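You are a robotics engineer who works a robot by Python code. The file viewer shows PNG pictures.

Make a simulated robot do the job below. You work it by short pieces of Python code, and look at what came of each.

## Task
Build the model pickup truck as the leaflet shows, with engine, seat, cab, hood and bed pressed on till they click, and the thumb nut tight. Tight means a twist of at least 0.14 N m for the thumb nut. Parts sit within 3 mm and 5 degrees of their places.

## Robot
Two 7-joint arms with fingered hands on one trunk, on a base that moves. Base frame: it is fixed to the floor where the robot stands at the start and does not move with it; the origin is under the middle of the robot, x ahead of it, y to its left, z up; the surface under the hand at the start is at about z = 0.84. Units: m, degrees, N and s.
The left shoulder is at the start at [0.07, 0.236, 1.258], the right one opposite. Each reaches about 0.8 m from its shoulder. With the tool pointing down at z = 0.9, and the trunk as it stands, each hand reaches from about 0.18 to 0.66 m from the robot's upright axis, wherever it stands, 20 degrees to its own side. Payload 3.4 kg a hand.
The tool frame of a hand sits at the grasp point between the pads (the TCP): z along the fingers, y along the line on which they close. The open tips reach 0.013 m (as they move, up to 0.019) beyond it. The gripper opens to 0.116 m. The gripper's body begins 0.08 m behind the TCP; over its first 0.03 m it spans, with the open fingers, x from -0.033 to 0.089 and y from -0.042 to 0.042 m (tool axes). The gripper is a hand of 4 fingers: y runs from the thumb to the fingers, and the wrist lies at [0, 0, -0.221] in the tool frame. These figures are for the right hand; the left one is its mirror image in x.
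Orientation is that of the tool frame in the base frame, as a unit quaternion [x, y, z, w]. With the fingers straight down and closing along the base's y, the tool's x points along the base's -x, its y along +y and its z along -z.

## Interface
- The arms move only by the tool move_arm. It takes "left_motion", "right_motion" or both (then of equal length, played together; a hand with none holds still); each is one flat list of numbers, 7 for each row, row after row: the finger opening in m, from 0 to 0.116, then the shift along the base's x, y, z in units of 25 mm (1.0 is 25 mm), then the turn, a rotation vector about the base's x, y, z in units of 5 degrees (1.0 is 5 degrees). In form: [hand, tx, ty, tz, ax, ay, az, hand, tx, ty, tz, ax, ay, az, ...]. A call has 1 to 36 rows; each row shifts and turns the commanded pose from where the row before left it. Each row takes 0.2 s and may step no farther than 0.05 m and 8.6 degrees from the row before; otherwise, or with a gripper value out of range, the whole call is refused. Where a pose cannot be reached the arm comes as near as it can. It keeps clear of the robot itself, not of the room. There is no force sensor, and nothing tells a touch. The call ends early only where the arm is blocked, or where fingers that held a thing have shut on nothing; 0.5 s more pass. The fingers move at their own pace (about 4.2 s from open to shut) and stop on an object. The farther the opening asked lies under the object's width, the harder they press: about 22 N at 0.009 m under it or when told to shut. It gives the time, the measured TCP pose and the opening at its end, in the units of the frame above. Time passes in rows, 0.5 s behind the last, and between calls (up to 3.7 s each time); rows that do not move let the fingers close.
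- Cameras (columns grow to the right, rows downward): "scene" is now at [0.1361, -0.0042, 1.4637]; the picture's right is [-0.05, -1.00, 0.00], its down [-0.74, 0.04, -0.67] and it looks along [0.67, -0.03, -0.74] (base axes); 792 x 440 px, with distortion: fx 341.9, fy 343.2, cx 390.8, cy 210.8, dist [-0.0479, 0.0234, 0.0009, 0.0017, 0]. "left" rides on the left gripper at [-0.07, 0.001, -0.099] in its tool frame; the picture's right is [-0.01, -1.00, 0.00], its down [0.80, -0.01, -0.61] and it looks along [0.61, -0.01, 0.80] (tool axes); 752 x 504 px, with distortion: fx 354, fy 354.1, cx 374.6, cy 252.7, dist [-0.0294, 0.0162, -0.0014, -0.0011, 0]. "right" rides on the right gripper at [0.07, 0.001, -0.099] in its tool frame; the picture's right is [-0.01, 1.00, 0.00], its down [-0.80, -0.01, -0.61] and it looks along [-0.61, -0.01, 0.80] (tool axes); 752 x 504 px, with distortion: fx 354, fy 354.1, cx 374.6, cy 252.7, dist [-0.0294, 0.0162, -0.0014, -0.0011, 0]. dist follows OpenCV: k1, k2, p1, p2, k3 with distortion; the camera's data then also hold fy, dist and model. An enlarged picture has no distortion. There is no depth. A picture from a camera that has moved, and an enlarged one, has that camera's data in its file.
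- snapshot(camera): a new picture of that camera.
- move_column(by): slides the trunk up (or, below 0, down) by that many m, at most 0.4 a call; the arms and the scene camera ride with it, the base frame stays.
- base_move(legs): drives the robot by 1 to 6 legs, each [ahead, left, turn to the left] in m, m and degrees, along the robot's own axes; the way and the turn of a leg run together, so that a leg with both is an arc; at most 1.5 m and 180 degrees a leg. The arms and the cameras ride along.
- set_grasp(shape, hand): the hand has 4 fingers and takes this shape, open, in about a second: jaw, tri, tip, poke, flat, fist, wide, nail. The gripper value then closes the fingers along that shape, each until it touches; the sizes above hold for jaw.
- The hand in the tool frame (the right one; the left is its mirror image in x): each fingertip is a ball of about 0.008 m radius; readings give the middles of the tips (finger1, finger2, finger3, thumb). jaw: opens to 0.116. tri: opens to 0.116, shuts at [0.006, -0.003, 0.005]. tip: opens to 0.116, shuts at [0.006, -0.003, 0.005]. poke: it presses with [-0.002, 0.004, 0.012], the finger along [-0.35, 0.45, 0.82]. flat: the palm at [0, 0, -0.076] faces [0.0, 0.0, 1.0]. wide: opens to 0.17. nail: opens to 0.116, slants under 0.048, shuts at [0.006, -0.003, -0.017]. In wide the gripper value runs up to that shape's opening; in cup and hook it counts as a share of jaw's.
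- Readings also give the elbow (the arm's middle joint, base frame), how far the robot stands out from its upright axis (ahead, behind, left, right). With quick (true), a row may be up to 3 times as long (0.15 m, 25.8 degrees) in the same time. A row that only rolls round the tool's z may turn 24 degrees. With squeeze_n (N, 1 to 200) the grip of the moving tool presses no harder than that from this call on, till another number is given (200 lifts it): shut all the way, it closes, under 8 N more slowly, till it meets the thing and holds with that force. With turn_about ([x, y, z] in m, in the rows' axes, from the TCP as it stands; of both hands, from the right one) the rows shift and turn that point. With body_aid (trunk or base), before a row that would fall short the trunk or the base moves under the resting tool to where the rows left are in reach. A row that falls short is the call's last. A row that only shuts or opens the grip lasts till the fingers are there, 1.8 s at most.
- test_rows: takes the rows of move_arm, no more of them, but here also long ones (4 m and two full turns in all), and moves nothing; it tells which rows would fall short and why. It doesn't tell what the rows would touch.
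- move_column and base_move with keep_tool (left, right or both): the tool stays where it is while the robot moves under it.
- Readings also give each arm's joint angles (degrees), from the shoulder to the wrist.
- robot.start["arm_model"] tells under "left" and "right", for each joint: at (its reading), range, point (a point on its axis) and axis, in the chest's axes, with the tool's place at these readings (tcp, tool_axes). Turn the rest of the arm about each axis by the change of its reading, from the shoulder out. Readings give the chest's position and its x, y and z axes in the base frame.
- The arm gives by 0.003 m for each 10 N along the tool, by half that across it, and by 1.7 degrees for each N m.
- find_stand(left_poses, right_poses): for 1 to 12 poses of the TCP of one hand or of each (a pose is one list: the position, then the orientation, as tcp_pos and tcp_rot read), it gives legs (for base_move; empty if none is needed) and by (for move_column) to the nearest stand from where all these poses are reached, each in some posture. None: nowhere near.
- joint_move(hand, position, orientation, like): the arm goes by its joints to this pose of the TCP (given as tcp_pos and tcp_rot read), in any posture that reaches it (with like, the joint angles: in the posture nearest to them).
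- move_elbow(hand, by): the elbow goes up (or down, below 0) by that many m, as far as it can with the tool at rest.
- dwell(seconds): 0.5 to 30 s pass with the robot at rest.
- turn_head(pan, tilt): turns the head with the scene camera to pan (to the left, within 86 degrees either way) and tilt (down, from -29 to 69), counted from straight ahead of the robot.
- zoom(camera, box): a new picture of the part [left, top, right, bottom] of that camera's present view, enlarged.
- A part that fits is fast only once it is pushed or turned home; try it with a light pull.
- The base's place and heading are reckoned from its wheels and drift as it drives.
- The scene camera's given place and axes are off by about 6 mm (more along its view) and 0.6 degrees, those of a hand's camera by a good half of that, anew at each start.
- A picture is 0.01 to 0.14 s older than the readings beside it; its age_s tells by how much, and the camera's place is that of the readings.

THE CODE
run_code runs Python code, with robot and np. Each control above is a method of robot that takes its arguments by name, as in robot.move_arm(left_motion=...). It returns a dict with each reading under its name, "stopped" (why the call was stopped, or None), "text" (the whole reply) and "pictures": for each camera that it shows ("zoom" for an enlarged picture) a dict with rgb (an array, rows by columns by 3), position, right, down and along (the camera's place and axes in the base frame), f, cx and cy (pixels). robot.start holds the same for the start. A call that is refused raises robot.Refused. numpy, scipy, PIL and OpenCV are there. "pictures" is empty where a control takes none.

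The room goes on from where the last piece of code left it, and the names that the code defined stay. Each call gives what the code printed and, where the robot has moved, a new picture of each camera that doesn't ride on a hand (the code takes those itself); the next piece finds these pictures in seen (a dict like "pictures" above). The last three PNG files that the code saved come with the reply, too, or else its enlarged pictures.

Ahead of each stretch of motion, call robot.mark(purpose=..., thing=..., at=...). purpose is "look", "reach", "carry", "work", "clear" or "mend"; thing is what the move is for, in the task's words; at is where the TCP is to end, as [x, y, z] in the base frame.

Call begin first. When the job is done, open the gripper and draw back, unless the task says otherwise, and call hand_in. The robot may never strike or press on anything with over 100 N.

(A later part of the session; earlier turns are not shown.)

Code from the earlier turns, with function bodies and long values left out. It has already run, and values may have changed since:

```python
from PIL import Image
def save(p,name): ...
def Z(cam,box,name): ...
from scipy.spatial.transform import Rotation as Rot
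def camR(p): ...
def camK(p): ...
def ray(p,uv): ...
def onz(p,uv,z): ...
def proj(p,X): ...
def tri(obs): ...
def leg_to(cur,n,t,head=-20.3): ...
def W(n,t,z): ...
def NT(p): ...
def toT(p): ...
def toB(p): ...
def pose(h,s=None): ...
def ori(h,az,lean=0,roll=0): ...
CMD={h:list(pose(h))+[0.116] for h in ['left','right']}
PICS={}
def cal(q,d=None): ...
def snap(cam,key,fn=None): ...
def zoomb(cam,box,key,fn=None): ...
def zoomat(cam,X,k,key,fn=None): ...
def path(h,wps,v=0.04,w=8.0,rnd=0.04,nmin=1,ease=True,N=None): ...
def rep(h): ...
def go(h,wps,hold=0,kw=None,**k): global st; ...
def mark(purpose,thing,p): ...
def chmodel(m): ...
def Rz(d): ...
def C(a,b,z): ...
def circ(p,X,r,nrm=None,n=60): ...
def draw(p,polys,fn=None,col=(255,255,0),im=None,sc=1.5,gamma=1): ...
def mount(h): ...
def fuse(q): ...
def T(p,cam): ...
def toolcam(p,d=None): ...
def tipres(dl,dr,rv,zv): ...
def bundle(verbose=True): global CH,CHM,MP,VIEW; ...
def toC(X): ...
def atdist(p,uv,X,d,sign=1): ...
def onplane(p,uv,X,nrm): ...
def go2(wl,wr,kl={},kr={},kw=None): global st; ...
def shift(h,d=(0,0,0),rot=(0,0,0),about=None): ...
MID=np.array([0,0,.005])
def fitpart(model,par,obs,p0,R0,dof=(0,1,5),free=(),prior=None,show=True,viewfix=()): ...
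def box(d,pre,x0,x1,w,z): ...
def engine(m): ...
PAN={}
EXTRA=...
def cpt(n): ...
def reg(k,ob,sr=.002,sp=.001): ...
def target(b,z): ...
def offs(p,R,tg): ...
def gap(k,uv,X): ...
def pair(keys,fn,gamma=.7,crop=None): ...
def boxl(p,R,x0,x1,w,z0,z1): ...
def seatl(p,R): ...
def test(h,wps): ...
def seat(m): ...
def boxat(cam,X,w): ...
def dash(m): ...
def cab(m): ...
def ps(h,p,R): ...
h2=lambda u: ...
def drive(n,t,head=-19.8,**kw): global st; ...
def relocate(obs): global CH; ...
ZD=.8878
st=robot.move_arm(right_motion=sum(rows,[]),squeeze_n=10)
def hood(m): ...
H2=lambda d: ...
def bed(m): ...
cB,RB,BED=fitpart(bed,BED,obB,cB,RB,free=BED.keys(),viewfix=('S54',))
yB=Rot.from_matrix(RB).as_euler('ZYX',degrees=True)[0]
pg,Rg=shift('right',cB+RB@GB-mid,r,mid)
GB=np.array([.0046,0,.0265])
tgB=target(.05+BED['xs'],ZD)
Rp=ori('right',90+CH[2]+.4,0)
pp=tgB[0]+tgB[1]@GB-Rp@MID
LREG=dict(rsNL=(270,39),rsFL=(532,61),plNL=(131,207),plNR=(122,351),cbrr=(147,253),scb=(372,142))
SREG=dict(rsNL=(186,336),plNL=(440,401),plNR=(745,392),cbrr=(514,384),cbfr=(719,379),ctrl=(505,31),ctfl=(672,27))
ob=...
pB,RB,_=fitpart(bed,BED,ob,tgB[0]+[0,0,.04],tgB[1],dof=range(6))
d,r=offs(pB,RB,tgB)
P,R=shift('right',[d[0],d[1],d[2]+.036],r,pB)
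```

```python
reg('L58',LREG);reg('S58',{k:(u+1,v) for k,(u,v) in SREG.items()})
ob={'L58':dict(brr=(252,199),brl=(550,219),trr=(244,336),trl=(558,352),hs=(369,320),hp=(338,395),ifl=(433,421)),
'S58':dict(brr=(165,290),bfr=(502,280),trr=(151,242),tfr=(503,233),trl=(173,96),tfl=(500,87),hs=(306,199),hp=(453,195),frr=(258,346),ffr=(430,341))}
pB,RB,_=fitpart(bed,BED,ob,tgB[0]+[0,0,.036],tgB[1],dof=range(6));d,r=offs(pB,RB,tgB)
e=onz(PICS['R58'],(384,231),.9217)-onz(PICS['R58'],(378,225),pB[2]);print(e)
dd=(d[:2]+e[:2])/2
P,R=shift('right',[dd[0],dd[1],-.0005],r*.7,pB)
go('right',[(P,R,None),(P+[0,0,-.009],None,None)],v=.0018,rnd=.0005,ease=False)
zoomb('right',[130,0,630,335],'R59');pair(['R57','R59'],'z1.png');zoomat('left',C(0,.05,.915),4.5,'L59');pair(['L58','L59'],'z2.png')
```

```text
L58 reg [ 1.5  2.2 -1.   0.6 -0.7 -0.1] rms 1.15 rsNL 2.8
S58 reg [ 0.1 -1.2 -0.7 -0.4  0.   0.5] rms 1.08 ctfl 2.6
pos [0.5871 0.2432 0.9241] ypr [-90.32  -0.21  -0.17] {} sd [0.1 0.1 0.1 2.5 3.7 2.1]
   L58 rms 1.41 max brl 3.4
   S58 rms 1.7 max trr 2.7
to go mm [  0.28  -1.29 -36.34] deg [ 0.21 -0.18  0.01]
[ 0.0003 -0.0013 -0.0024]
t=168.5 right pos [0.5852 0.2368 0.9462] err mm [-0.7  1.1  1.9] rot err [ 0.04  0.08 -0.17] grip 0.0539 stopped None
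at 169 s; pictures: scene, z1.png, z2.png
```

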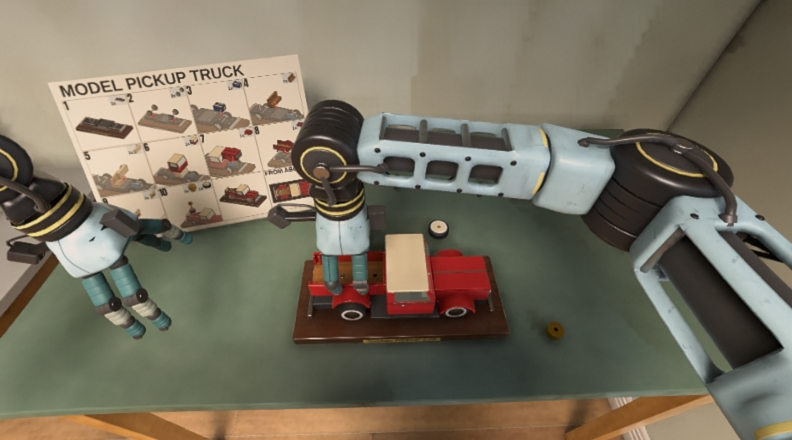

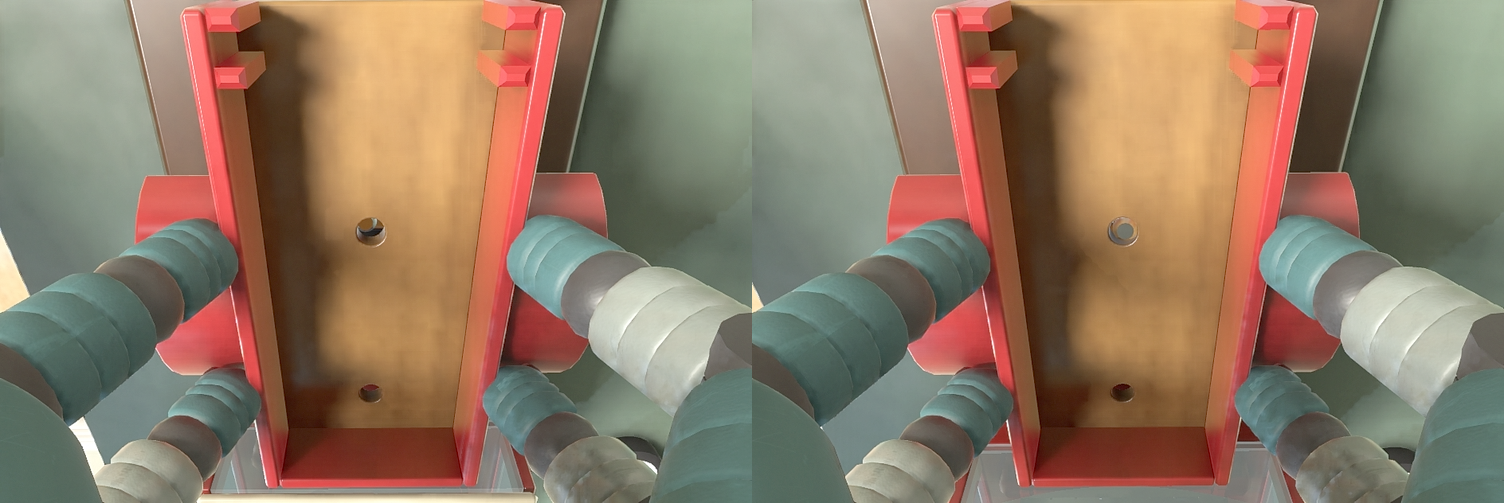

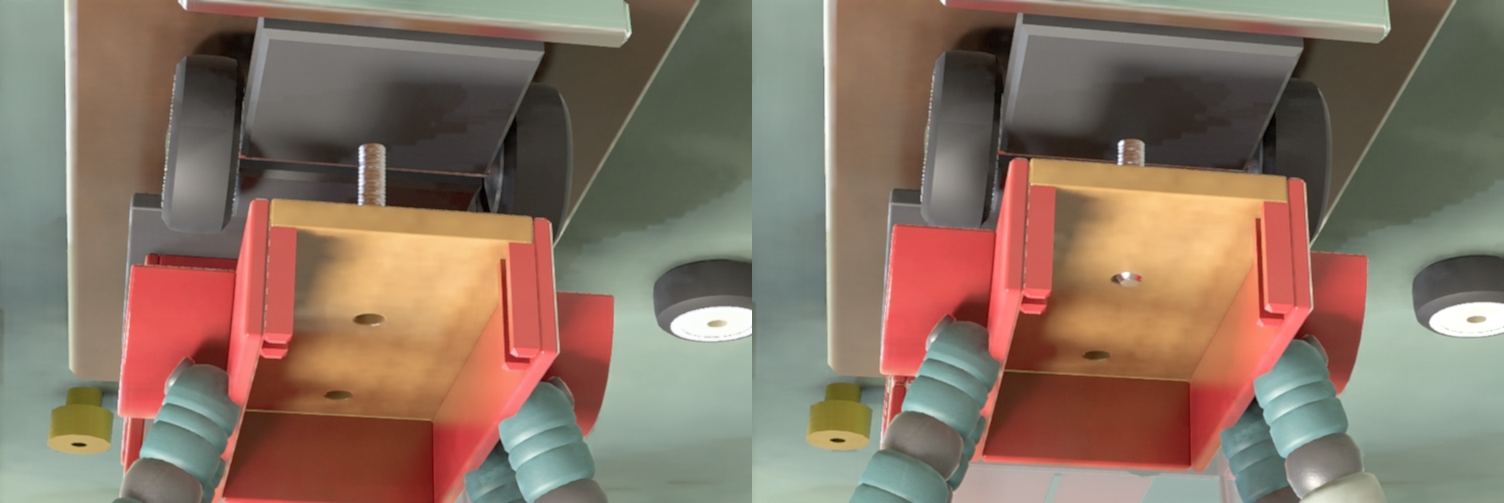

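```python
go('right',[(CMD['right'][0]+[.0002,.0003,-.024],None,None)],v=.003,ease=False)
zoomb('right',[130,0,630,335],'R60');pair(['R59','R60'],'z1.png');bxL=boxat('left',C(0,.07,.903),140);zoomb('left',bxL,'la');pair(['la'],'z2.png')
```

```text
t=170.5 right pos [0.586  0.2373 0.9263] err mm [-0.2  1.3  6. ] rot err [ 0.04  0.08 -0.17] grip 0.0539 stopped None
at 171 s; pictures: scene, z1.png, z2.png
```

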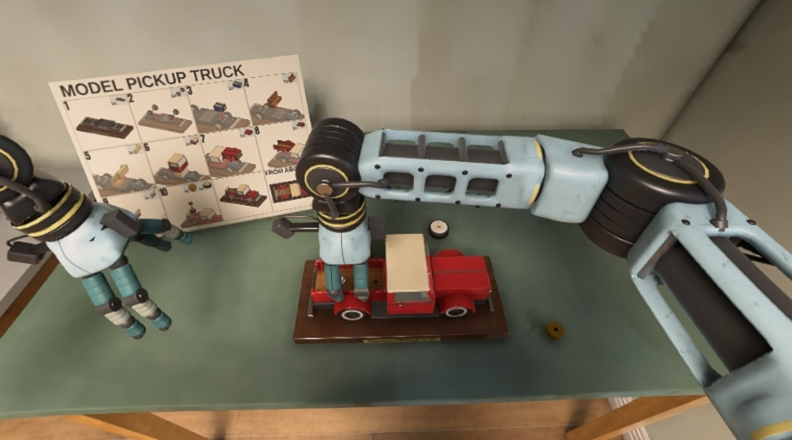

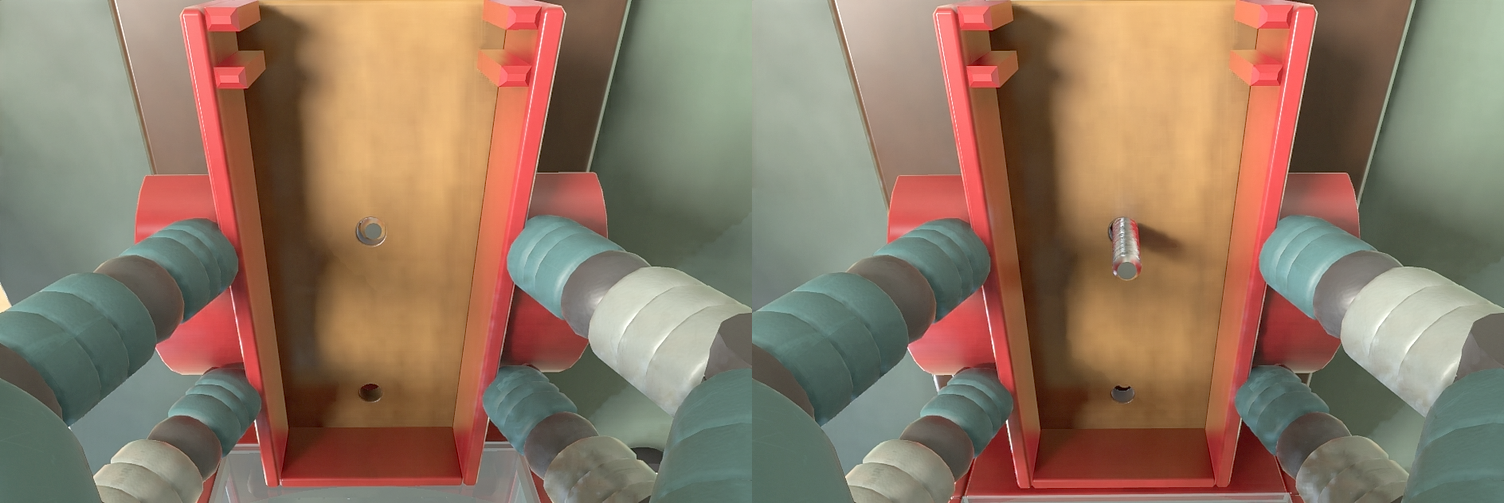

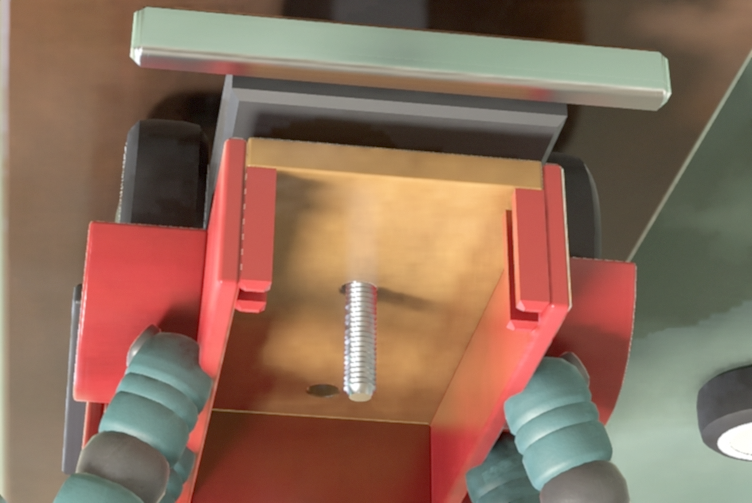

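```python
zoomb('right',[347,243,407,283],'R60p');zoomb('right',[325,130,430,200],'R60s');pair(['R60p','R60s'],'z1.png',gamma=.55)
zoomat('scene',C(0,.02,.915),4.5,'S60');pair(['S60'],'z2.png');zoomat('scene',C(0,0,.9),20,'S60p');pair(['S60p'],'z3.png',gamma=.55)
```

```text
at 171 s; pictures: z1.png, z2.png, z3.png
```

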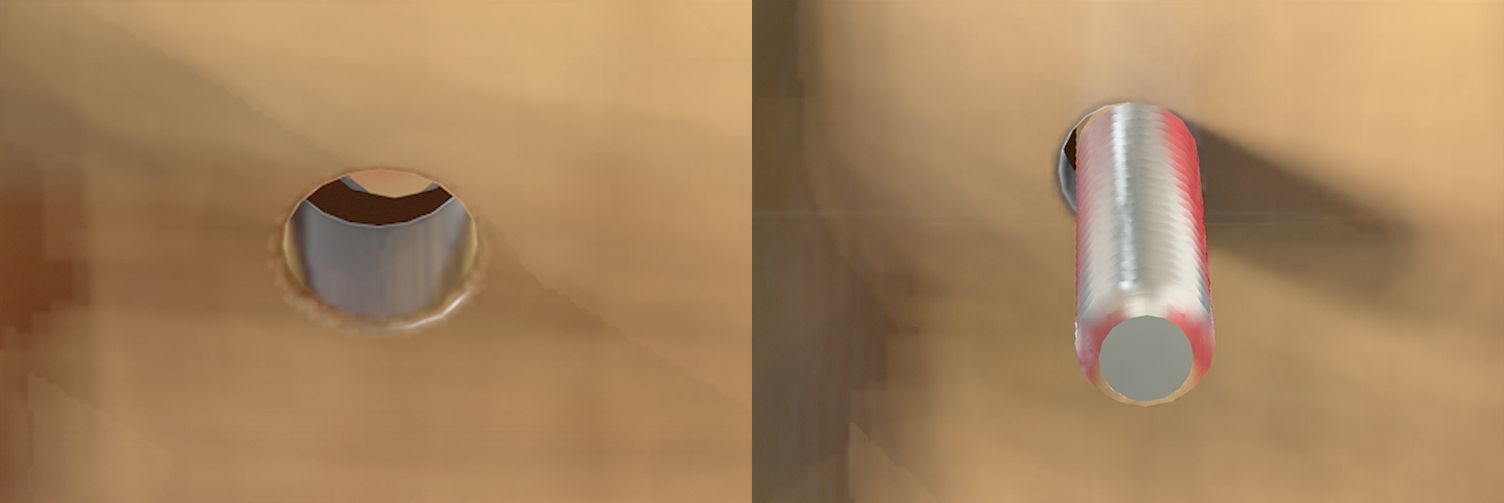

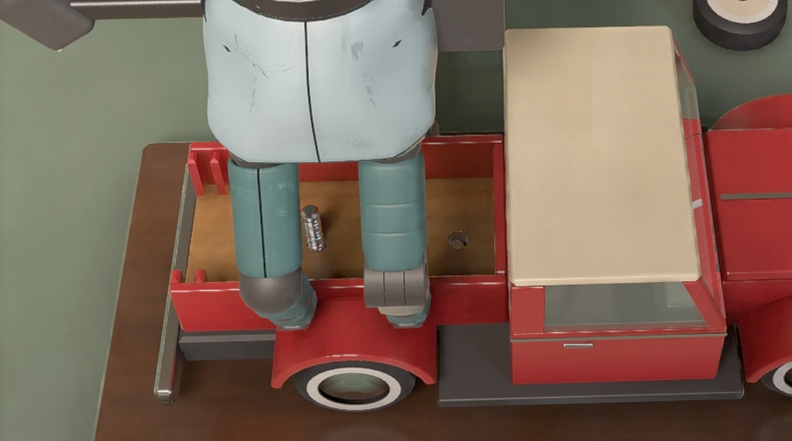

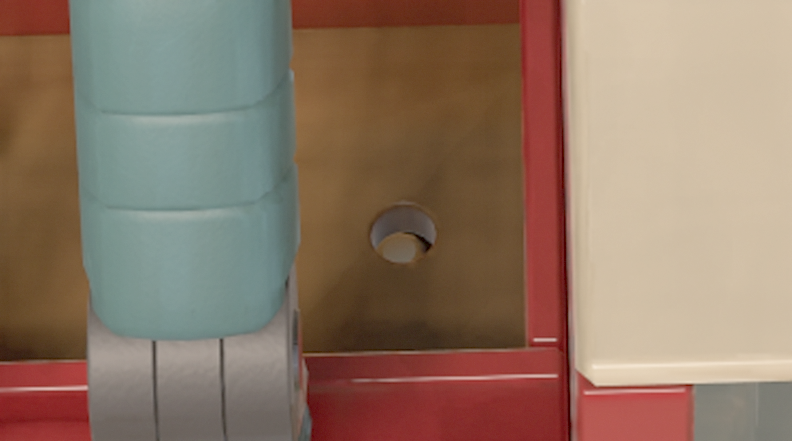

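```python
P=CMD['right'][0]
go('right',[(P+[.0008,.0003,.0045],None,None),(P+[.0008,.0003,.001],None,None)],v=.0015,rnd=.0003,ease=False)
zoomb('right',[347,243,407,283],'R61p');zoomb('right',[325,130,430,200],'R61s');pair(['R61p','R61s'],'z1.png',gamma=.55);zoomb('left',bxL,'lb');pair(['la','lb'],'z2.png')
```

```text
t=172.1 right pos [0.5878 0.2373 0.9232] err mm [0.9 0.9 1.9] rot err [ 0.14  0.43 -0.26] grip 0.0542 stopped None
at 172 s; pictures: scene, z1.png, z2.png
```

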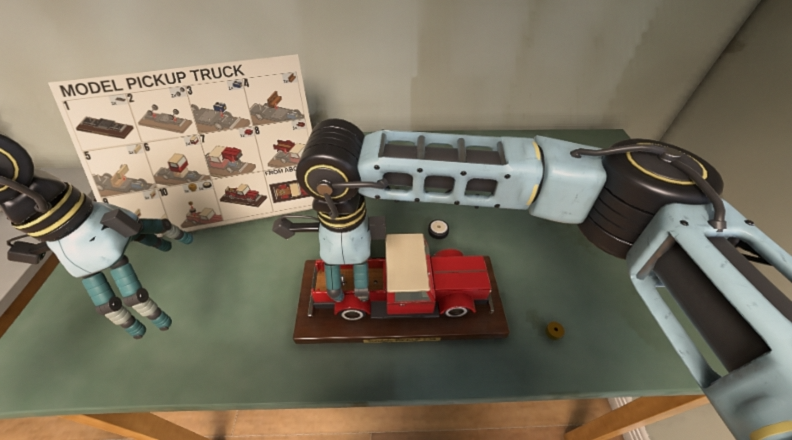

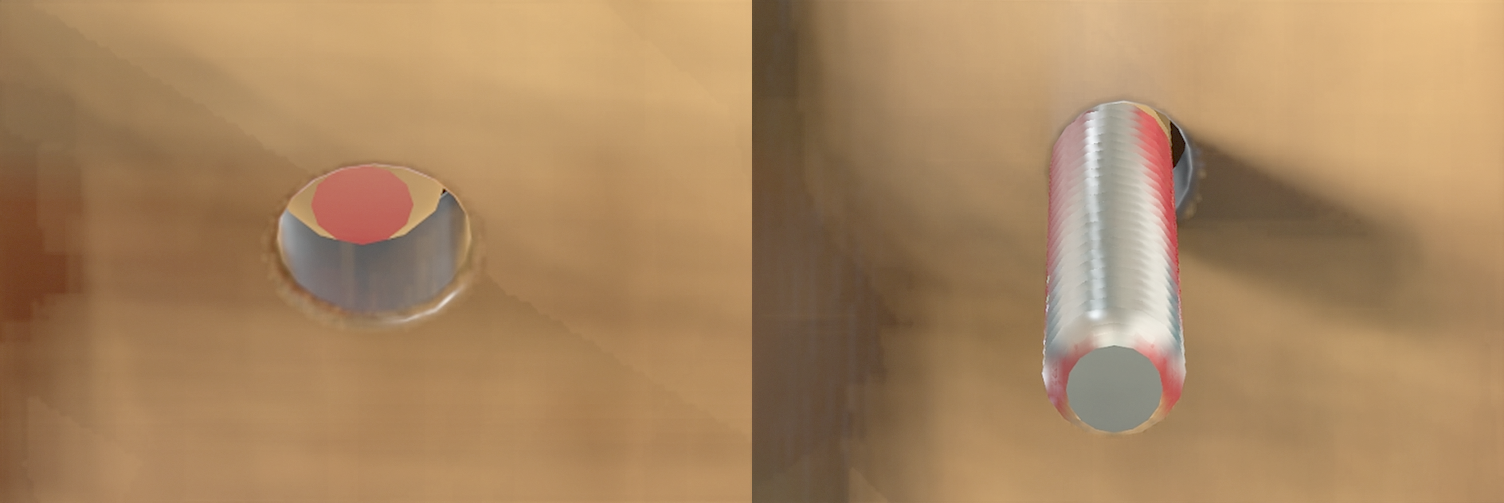

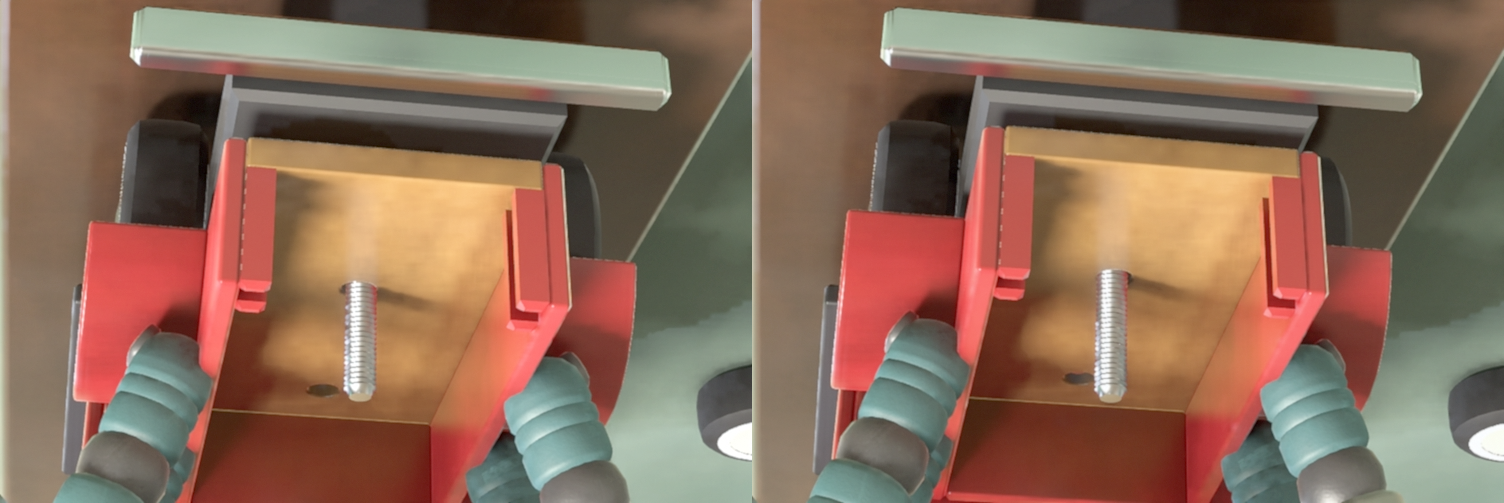

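```python
go('right',[(CMD['right'][0]+[-.0003,.0003,-.0048],None,None)],v=.0015,ease=False)
zoomb('right',[347,243,407,283],'R62p');zoomb('right',[325,130,430,200],'R62s');pair(['R62p','R62s'],'z1.png',gamma=.55);zoomb('left',bxL,'lc');pair(['lb','lc'],'z2.png')
```

```text
t=173.0 right pos [0.5871 0.2368 0.921 ] err mm [0.5 0.2 4.5] rot err [ 0.08  0.33 -0.26] grip 0.0542 stopped None
at 173 s; pictures: scene, z1.png, z2.png
```

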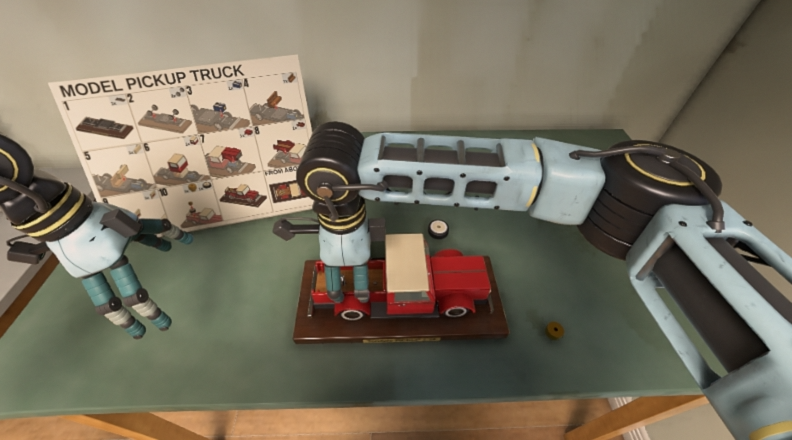

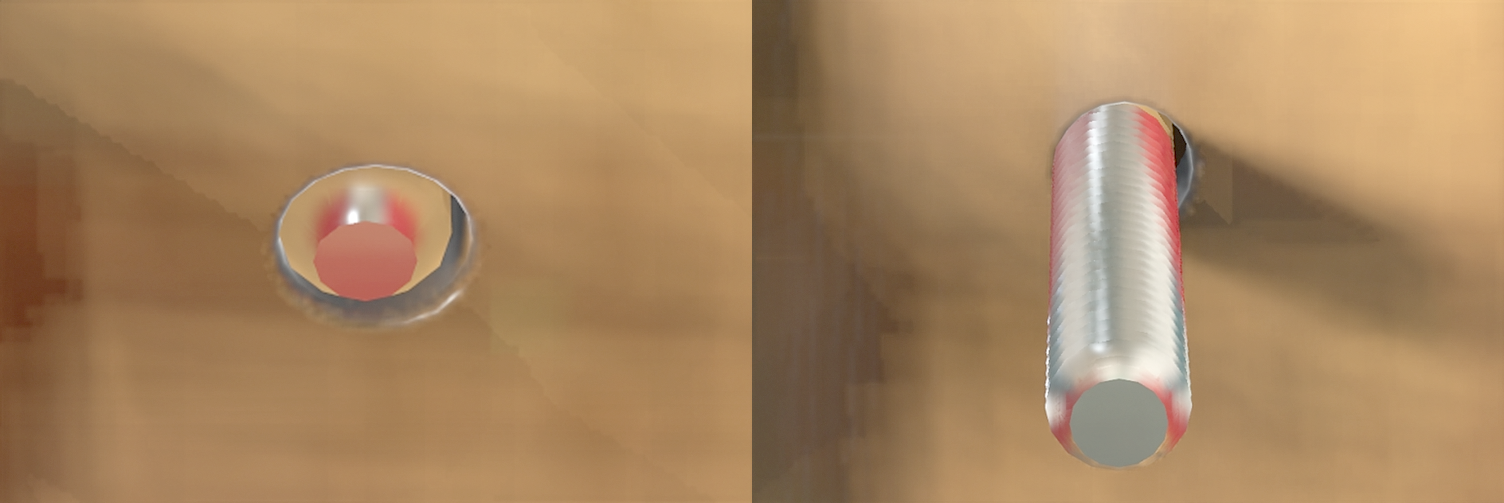

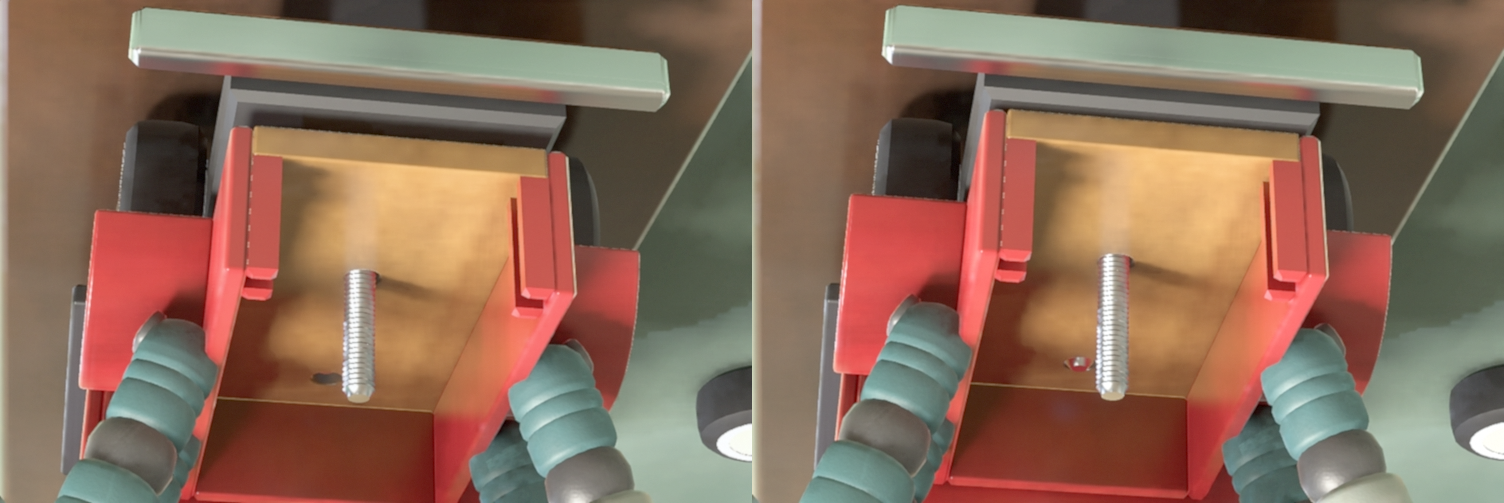

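```python
mark('work','bed',CMD['right'][0]+[0,0,-.002])
go('right',[(CMD['right'][0]+[-.0003,.0002,-.0065],None,None)],v=.0017,ease=False)
zoomb('right',[130,0,630,335],'R63');zoomb('left',bxL,'ld');pair(['lc','ld'],'z1.png');zoomat('scene',C(0,.02,.915),4.5,'S63');pair(['S63'],'z2.png');print(st['right_fingertips'])
```

```text
t=174.0 right pos [0.5863 0.2363 0.9194] err mm [ 0.  -0.5  9.4] rot err [ 0.01  0.24 -0.42] grip 0.0542 stopped None
[[0.0185, 0.0351, 0.0043], [-0.0196, 0.0344, 0.0037], [-0.0189, -0.035, 0.0036], [0.0192, -0.0351, 0.0038]]
at 174 s; pictures: scene, z1.png, z2.png
```

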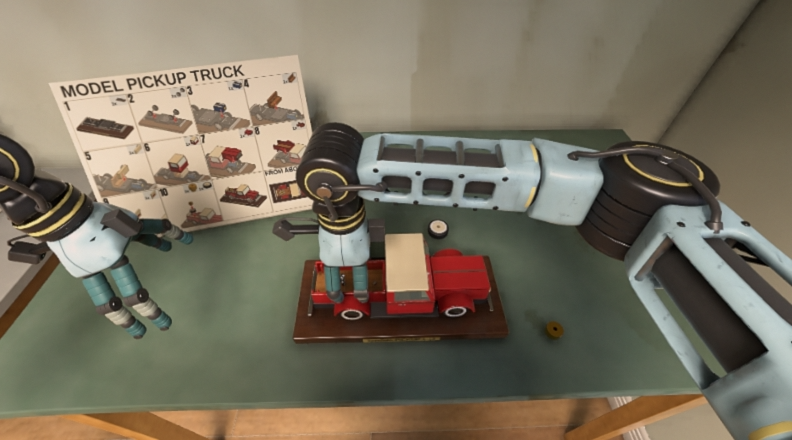

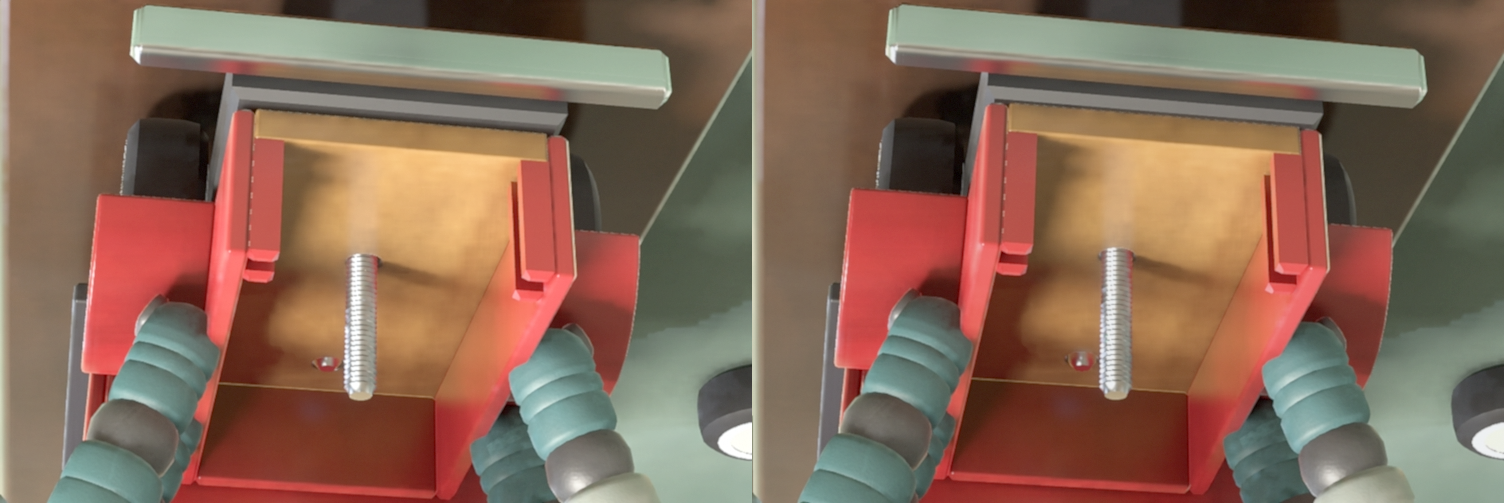

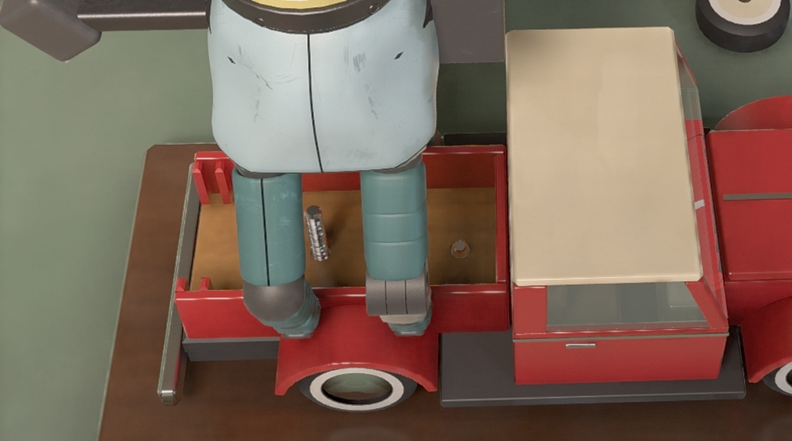

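```python
go('right',[(CMD['right'][0]+[0,0,.0103],None,None)],v=.0015,ease=False,kw=dict(squeeze_n=3))
print(st['right_fingertips'])
zoomb('right',[130,0,630,335],'R64');zoomb('left',bxL,'le');pair(['ld','le'],'z1.png');pair(['R63','R64'],'z2.png')
a=[PICS[k]['rgb'][:441] for k in['S32tail','R32tail']];Image.fromarray((255*(np.hstack(a)/255.)**.7).astype(np.uint8)).save('z3.png')
```

```text
t=176.0 right pos [0.5865 0.2362 0.9225] err mm [ 0.2 -0.6  2.2] rot err [-0.14  0.21 -0.33] grip 0.0572 stopped None
[[0.0192, 0.0363, 0.0051], [-0.0197, 0.037, 0.005], [-0.0187, -0.0368, 0.0046], [0.0194, -0.0369, 0.0039]]
at 176 s; pictures: scene, z1.png, z2.png, z3.png
```

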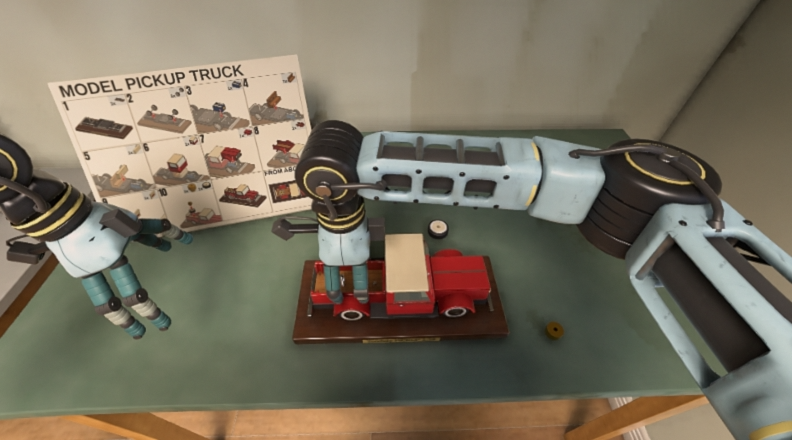

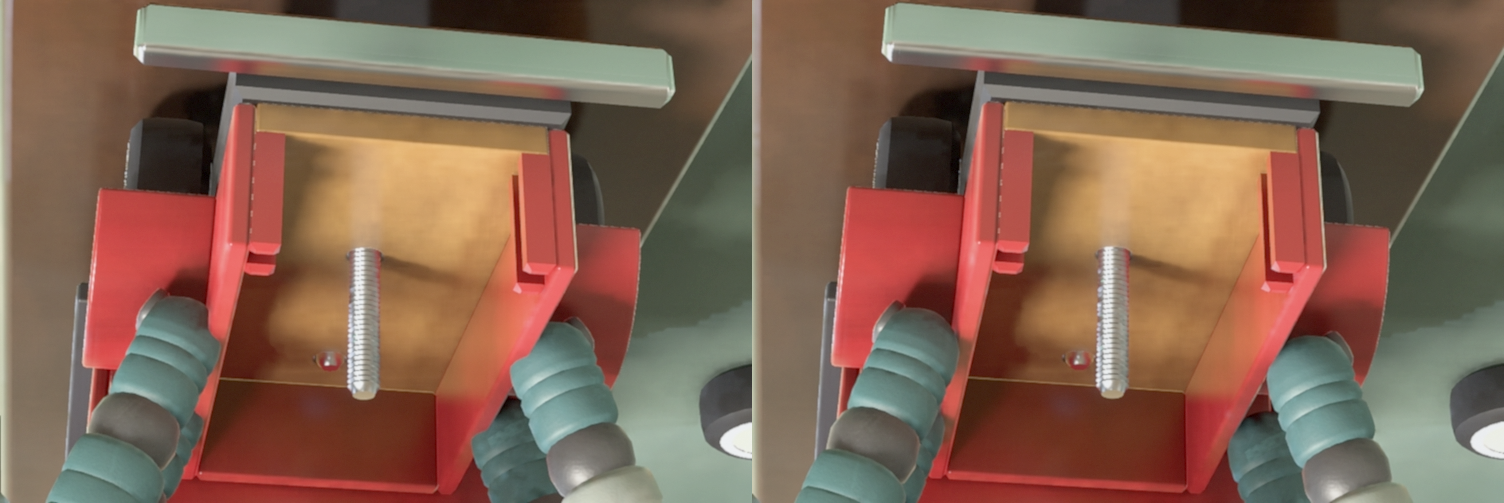

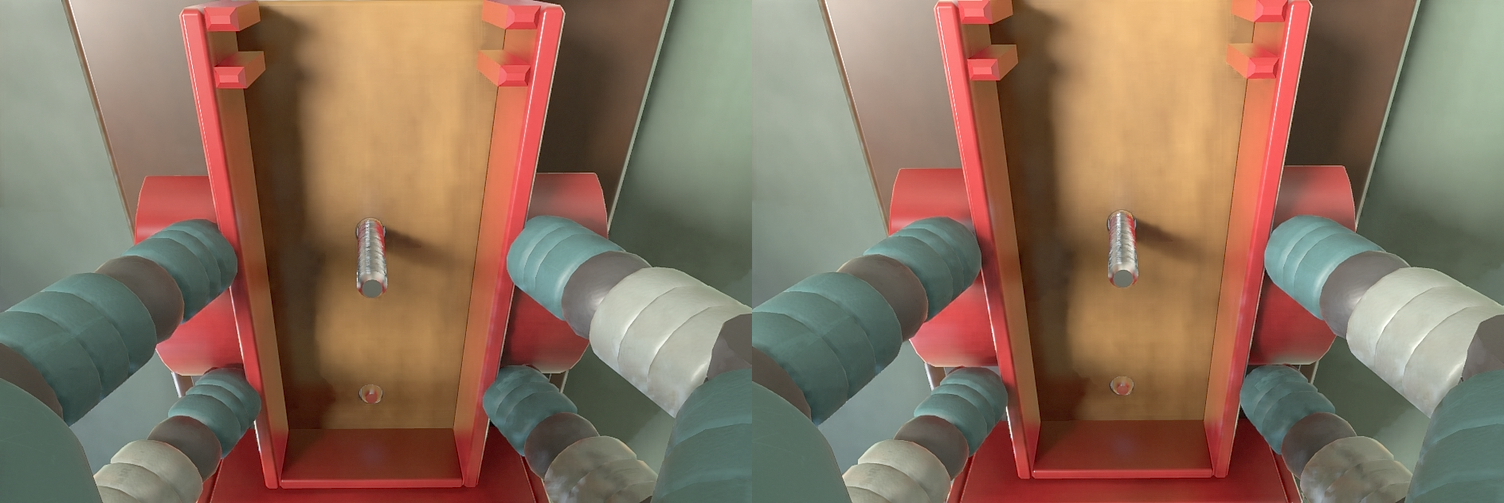

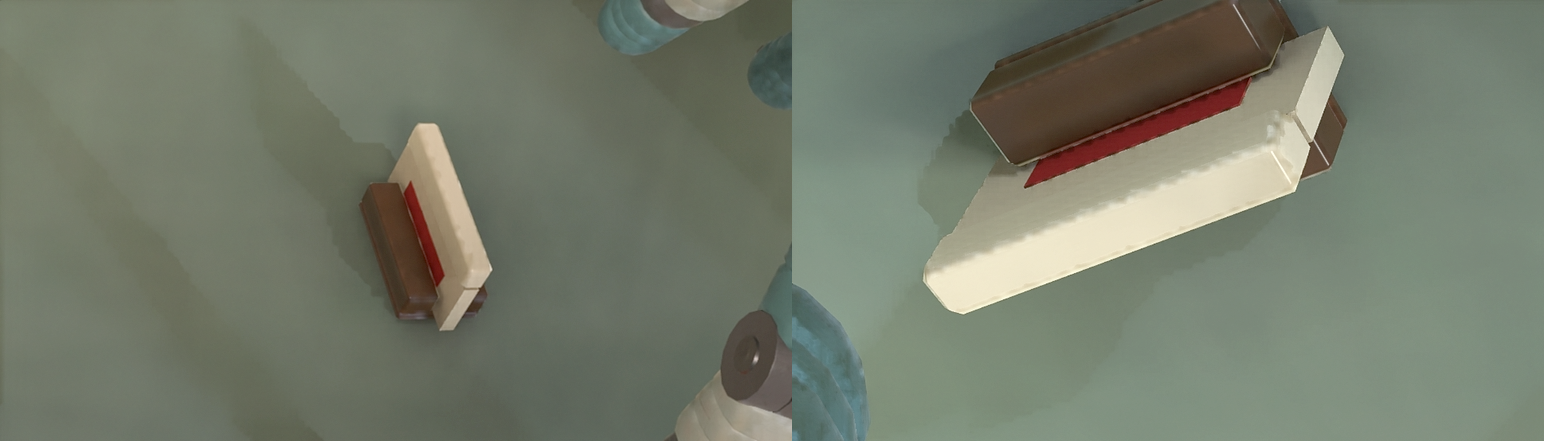

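```python
def tail(m):
    d={};box(d,'b',-m['L'],m['L'],m['W'],0);box(d,'m',-m['L'],m['L'],m['W'],m['h']);d['kl']=np.array([0,m['kw'],m['H']]);d['kr']=np.array([0,-m['kw'],m['H']]);return d
TAIL=dict(L=.002,W=.025,h=.024,kw=.024,H=.036)
o={'S32tail':dict(brr=(441,331),bfr=(453,329),mrr=(463,289),mfr=(476,288),kl=(427,124),kr=(484,266)),'R32tail':dict(bfr=(536,27),brr=(552,54),mfr=(503,109),mrr=(519,141),kr=(494,172),kl=(152,298))}
cT,RTl,TAIL=fitpart(tail,TAIL,o,np.array([.70,-.28,.843]),Rz(-93),dof=(0,1,2,5),free=TAIL.keys(),viewfix=('S32tail',))
cT=cT+[-.002,-.003,0];yT=Rot.from_matrix(RTl).as_euler('ZYX',degrees=True)[0]
Rg=ori('right',yT+90,0);pg=cT+[0,0,TAIL['H']-.0055]-Rg@MID
w=[(CMD['right'][0]+[0,.004,.085],None,None),([.63,.08,1.01],ori('right',60,0),.06),(pg+[0,0,.08],Rg,.03),(pg+[0,0,.028],None,.026)]
test('right',w+[(pg,None,None)])
mark('clear','bed',w[0][0])
go('right',[(None,None,0.072)],kw=dict(squeeze_n=200))
mark('reach','tailgate',pg)
go('right',w,v=.04,rnd=.03)
snap('right','R65','z1.png');zoomb('right',[265,30,495,184],'R65z','z2.png');zoomat('scene',cT+[0,0,.025],7,'S65','z3.png');zoomb('left',bxL,'L65');zoomat('scene',C(0,.05,.905),6,'S65c')
```

```text
pos [ 0.6956 -0.2862  0.8435] ypr [-90.32   0.     0.  ] {'L': 1.9, 'W': 24.3, 'h': 22.8, 'kw': 24.2, 'H': 33.8} sd [0.6 0.4 1.1 3.9 0.1 0.2 0.3 0.2 0.4 0.4 0.8 0.8]
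   S32tail rms 1.61 max kl 2.8
   R32tail rms 0.82 max mfr 1.6
every row is in reach
right fingertips at the last pose, as now bent (base frame): [[0.555, -0.554, 0.874], [0.519, -0.54, 0.874], [0.545, -0.471, 0.874], [0.581, -0.485, 0.875]]
t=176.9 right pos [0.5867 0.2365 0.9225] err mm [ 0.4 -0.3  2.2] rot err [-0.14  0.21 -0.33] grip 0.0714 stopped None
t=181.9 right pos [ 0.6937 -0.2881  0.9062] err mm [0.1 1.1 1.3] rot err [ 0.13 -0.09 -0.25] grip 0.0254 stopped None
at 182 s; pictures: scene, z1.png, z2.png, z3.png
```

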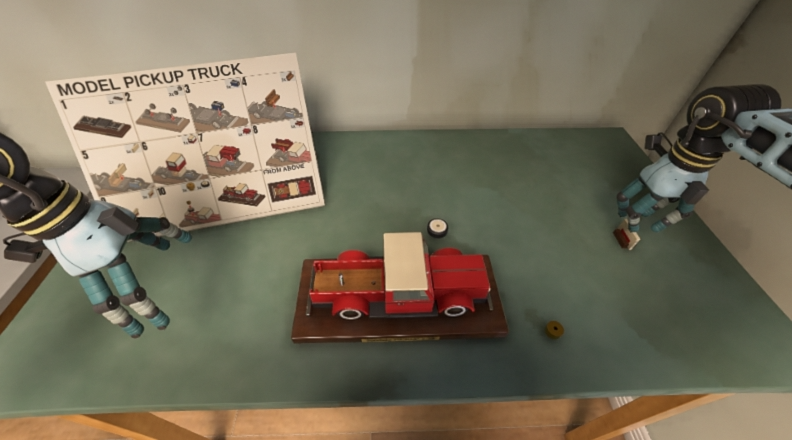

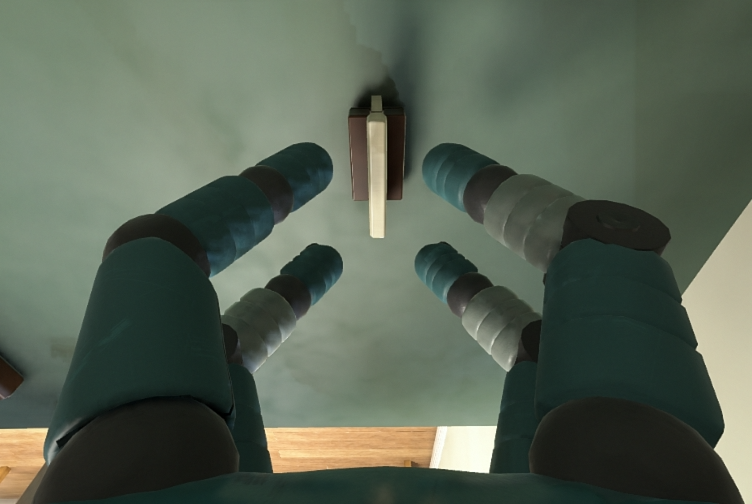

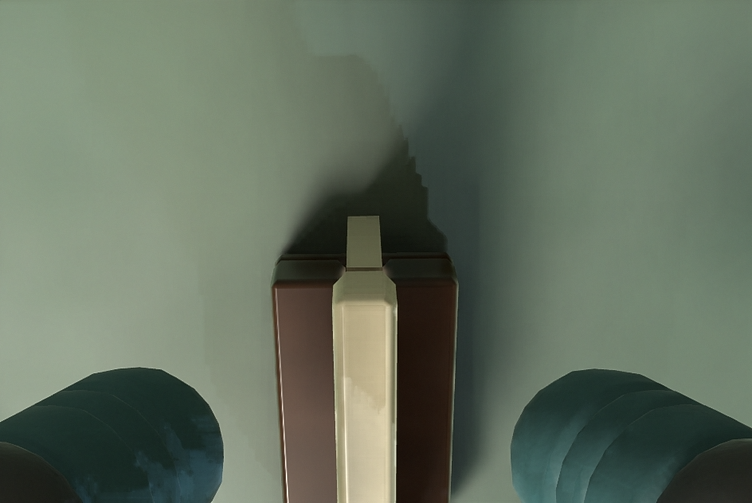

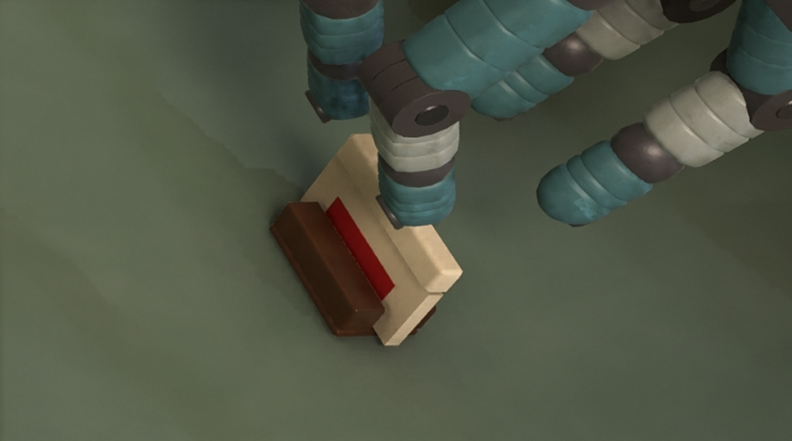

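```python
o2={'R65z':dict(brl=(348,216),bfl=(379,216),mrl=(346,267),mfl=(382,267),kl=(364,305)),'R65':dict(kr=(377.3,237)),'S65':dict(brr=(385,346),bfr=(399,345),mrr=(428,293),mfr=(443,293),kr=(451,271),kl=(361,134))}
cT,RTl,TAIL=fitpart(tail,TAIL,o2,cT,RTl,dof=(0,1,2,3,5),free=TAIL.keys(),viewfix=('S65',),prior=[1,1,.0007,.03,1,1])
yT=Rot.from_matrix(RTl).as_euler('ZYX',degrees=True)[0];p=PICS['R65']
mid=p['tp']+p['tR']@MID;print(RTl.T@(mid-cT));r=Rot.from_matrix(ori('right',yT+90,0)@p['tR'].T).as_rotvec(degrees=True);print(r)
GT=np.array([0,0,TAIL['H']-.0048])
pg,Rg=shift('right',cT+RTl@GT-mid,r,mid)
go('right',[(pg,Rg,.018)],v=.011)
p=zoomb('right',[215,70,545,291],'R66','z1.png');zoomat('scene',cT+[0,0,.025],7,'S66','z2.png');print(RTl.T@(p['tp']+p['tR']@MID-cT))
a=[PICS[k]['rgb'][:440] for k in['S65c','L65']];Image.fromarray((255*(np.hstack(a)/255.)**.7).astype(np.uint8)).save('z3.png')
```

```text
pos [ 0.694  -0.2877  0.8438] ypr [-90.61  -0.12   0.  ] {'L': 2.0, 'W': 25.8, 'h': 23.3, 'kw': 24.4, 'H': 32.0} sd [0.3 0.2 0.6 4.6 7.2 0.1 0.3 0.3 0.2 0.5 0.6 0.5 0.7]
   R65z rms 0.41 max mrl 0.8
   R65 rms 0.25 max kr 0.3
   S65 rms 0.73 max mrr 1.4
[ 0.0001 -0.0003  0.0579]
[-0.0895  0.1249 -0.0001]
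t=183.2 right pos [ 0.6958 -0.2891  0.8766] err mm [1.9 0.1 2.4] rot err [ 0.22 -0.22 -0.25] grip 0.0178 stopped None
[0.0012 0.0018 0.0275]
at 183 s; pictures: scene, z1.png, z2.png, z3.png
```

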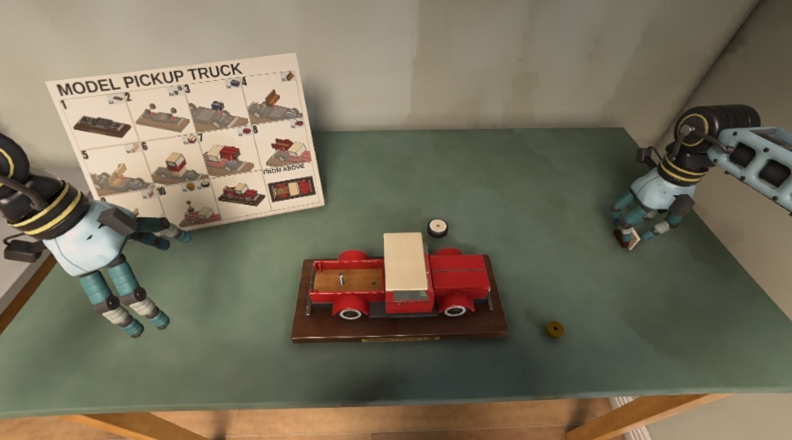

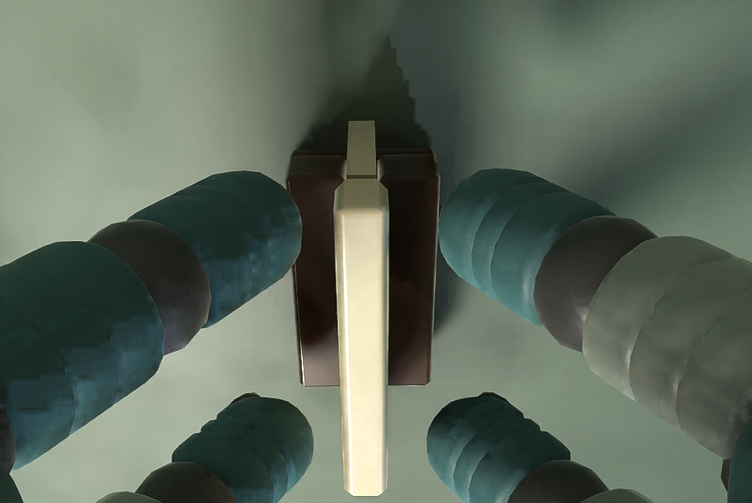

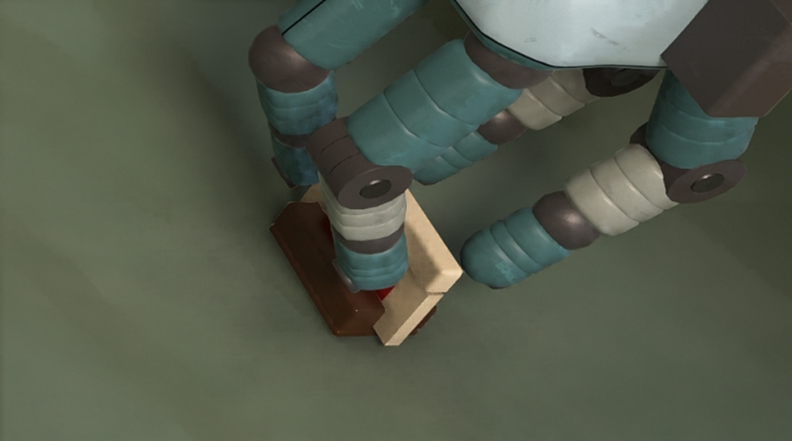

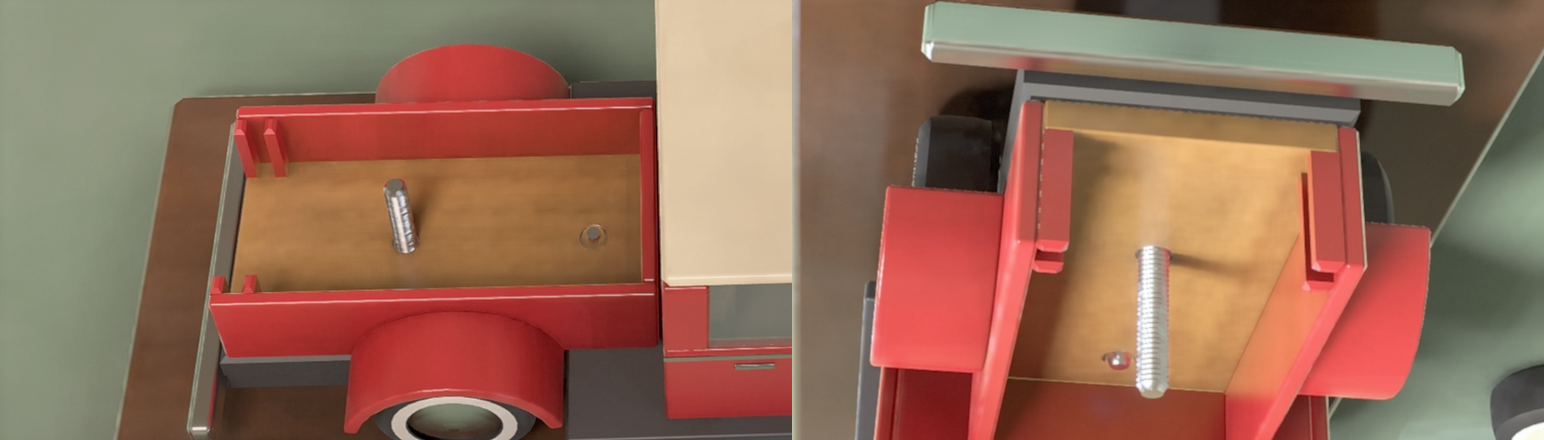

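```python
pg=pg+[-.0012,.001,0]
go('right',[(pg,None,0.0)],hold=5,kw=dict(squeeze_n=14));print(st['right_fingertips'])
zoomb('right',[215,70,545,291],'R67')
bT=.05+BED['xs']-(BED['r0']+BED['r1'])/2;print(bT)
tgT=target(bT,ZD+.0058);Rp=ori('right',CH[2],0);pp=tgT[0]+GT-Rp@MID
mark('carry','tailgate',pp)
go('right',[(pg+[0,0,.035],None,None)],v=.008)
zoomb('right',[215,70,545,291],'R68');pair(['R67','R68'],'z1.png');zoomat('scene',cT+[0,0,.035],7,'S68','z2.png');Image.fromarray(PAN[9]).save('z3.png')
```

```text
t=184.5 right pos [ 0.6936 -0.2878  0.8762] err mm [0.9 0.3 2. ] rot err [ 0.22 -0.22 -0.23] grip 0.0005 stopped None
[[0.0197, 0.0101, 0.0049], [-0.0194, 0.0086, 0.0042], [-0.0195, -0.0079, 0.0041], [0.0186, -0.007, 0.0054]]
0.0892094196287617
t=186.1 right pos [ 0.6931 -0.2877  0.9094] err mm [0.4 0.4 0.2] rot err [ 0.26  0.25 -0.25] grip 0.0004 stopped None
at 186 s; pictures: scene, z1.png, z2.png, z3.png
```

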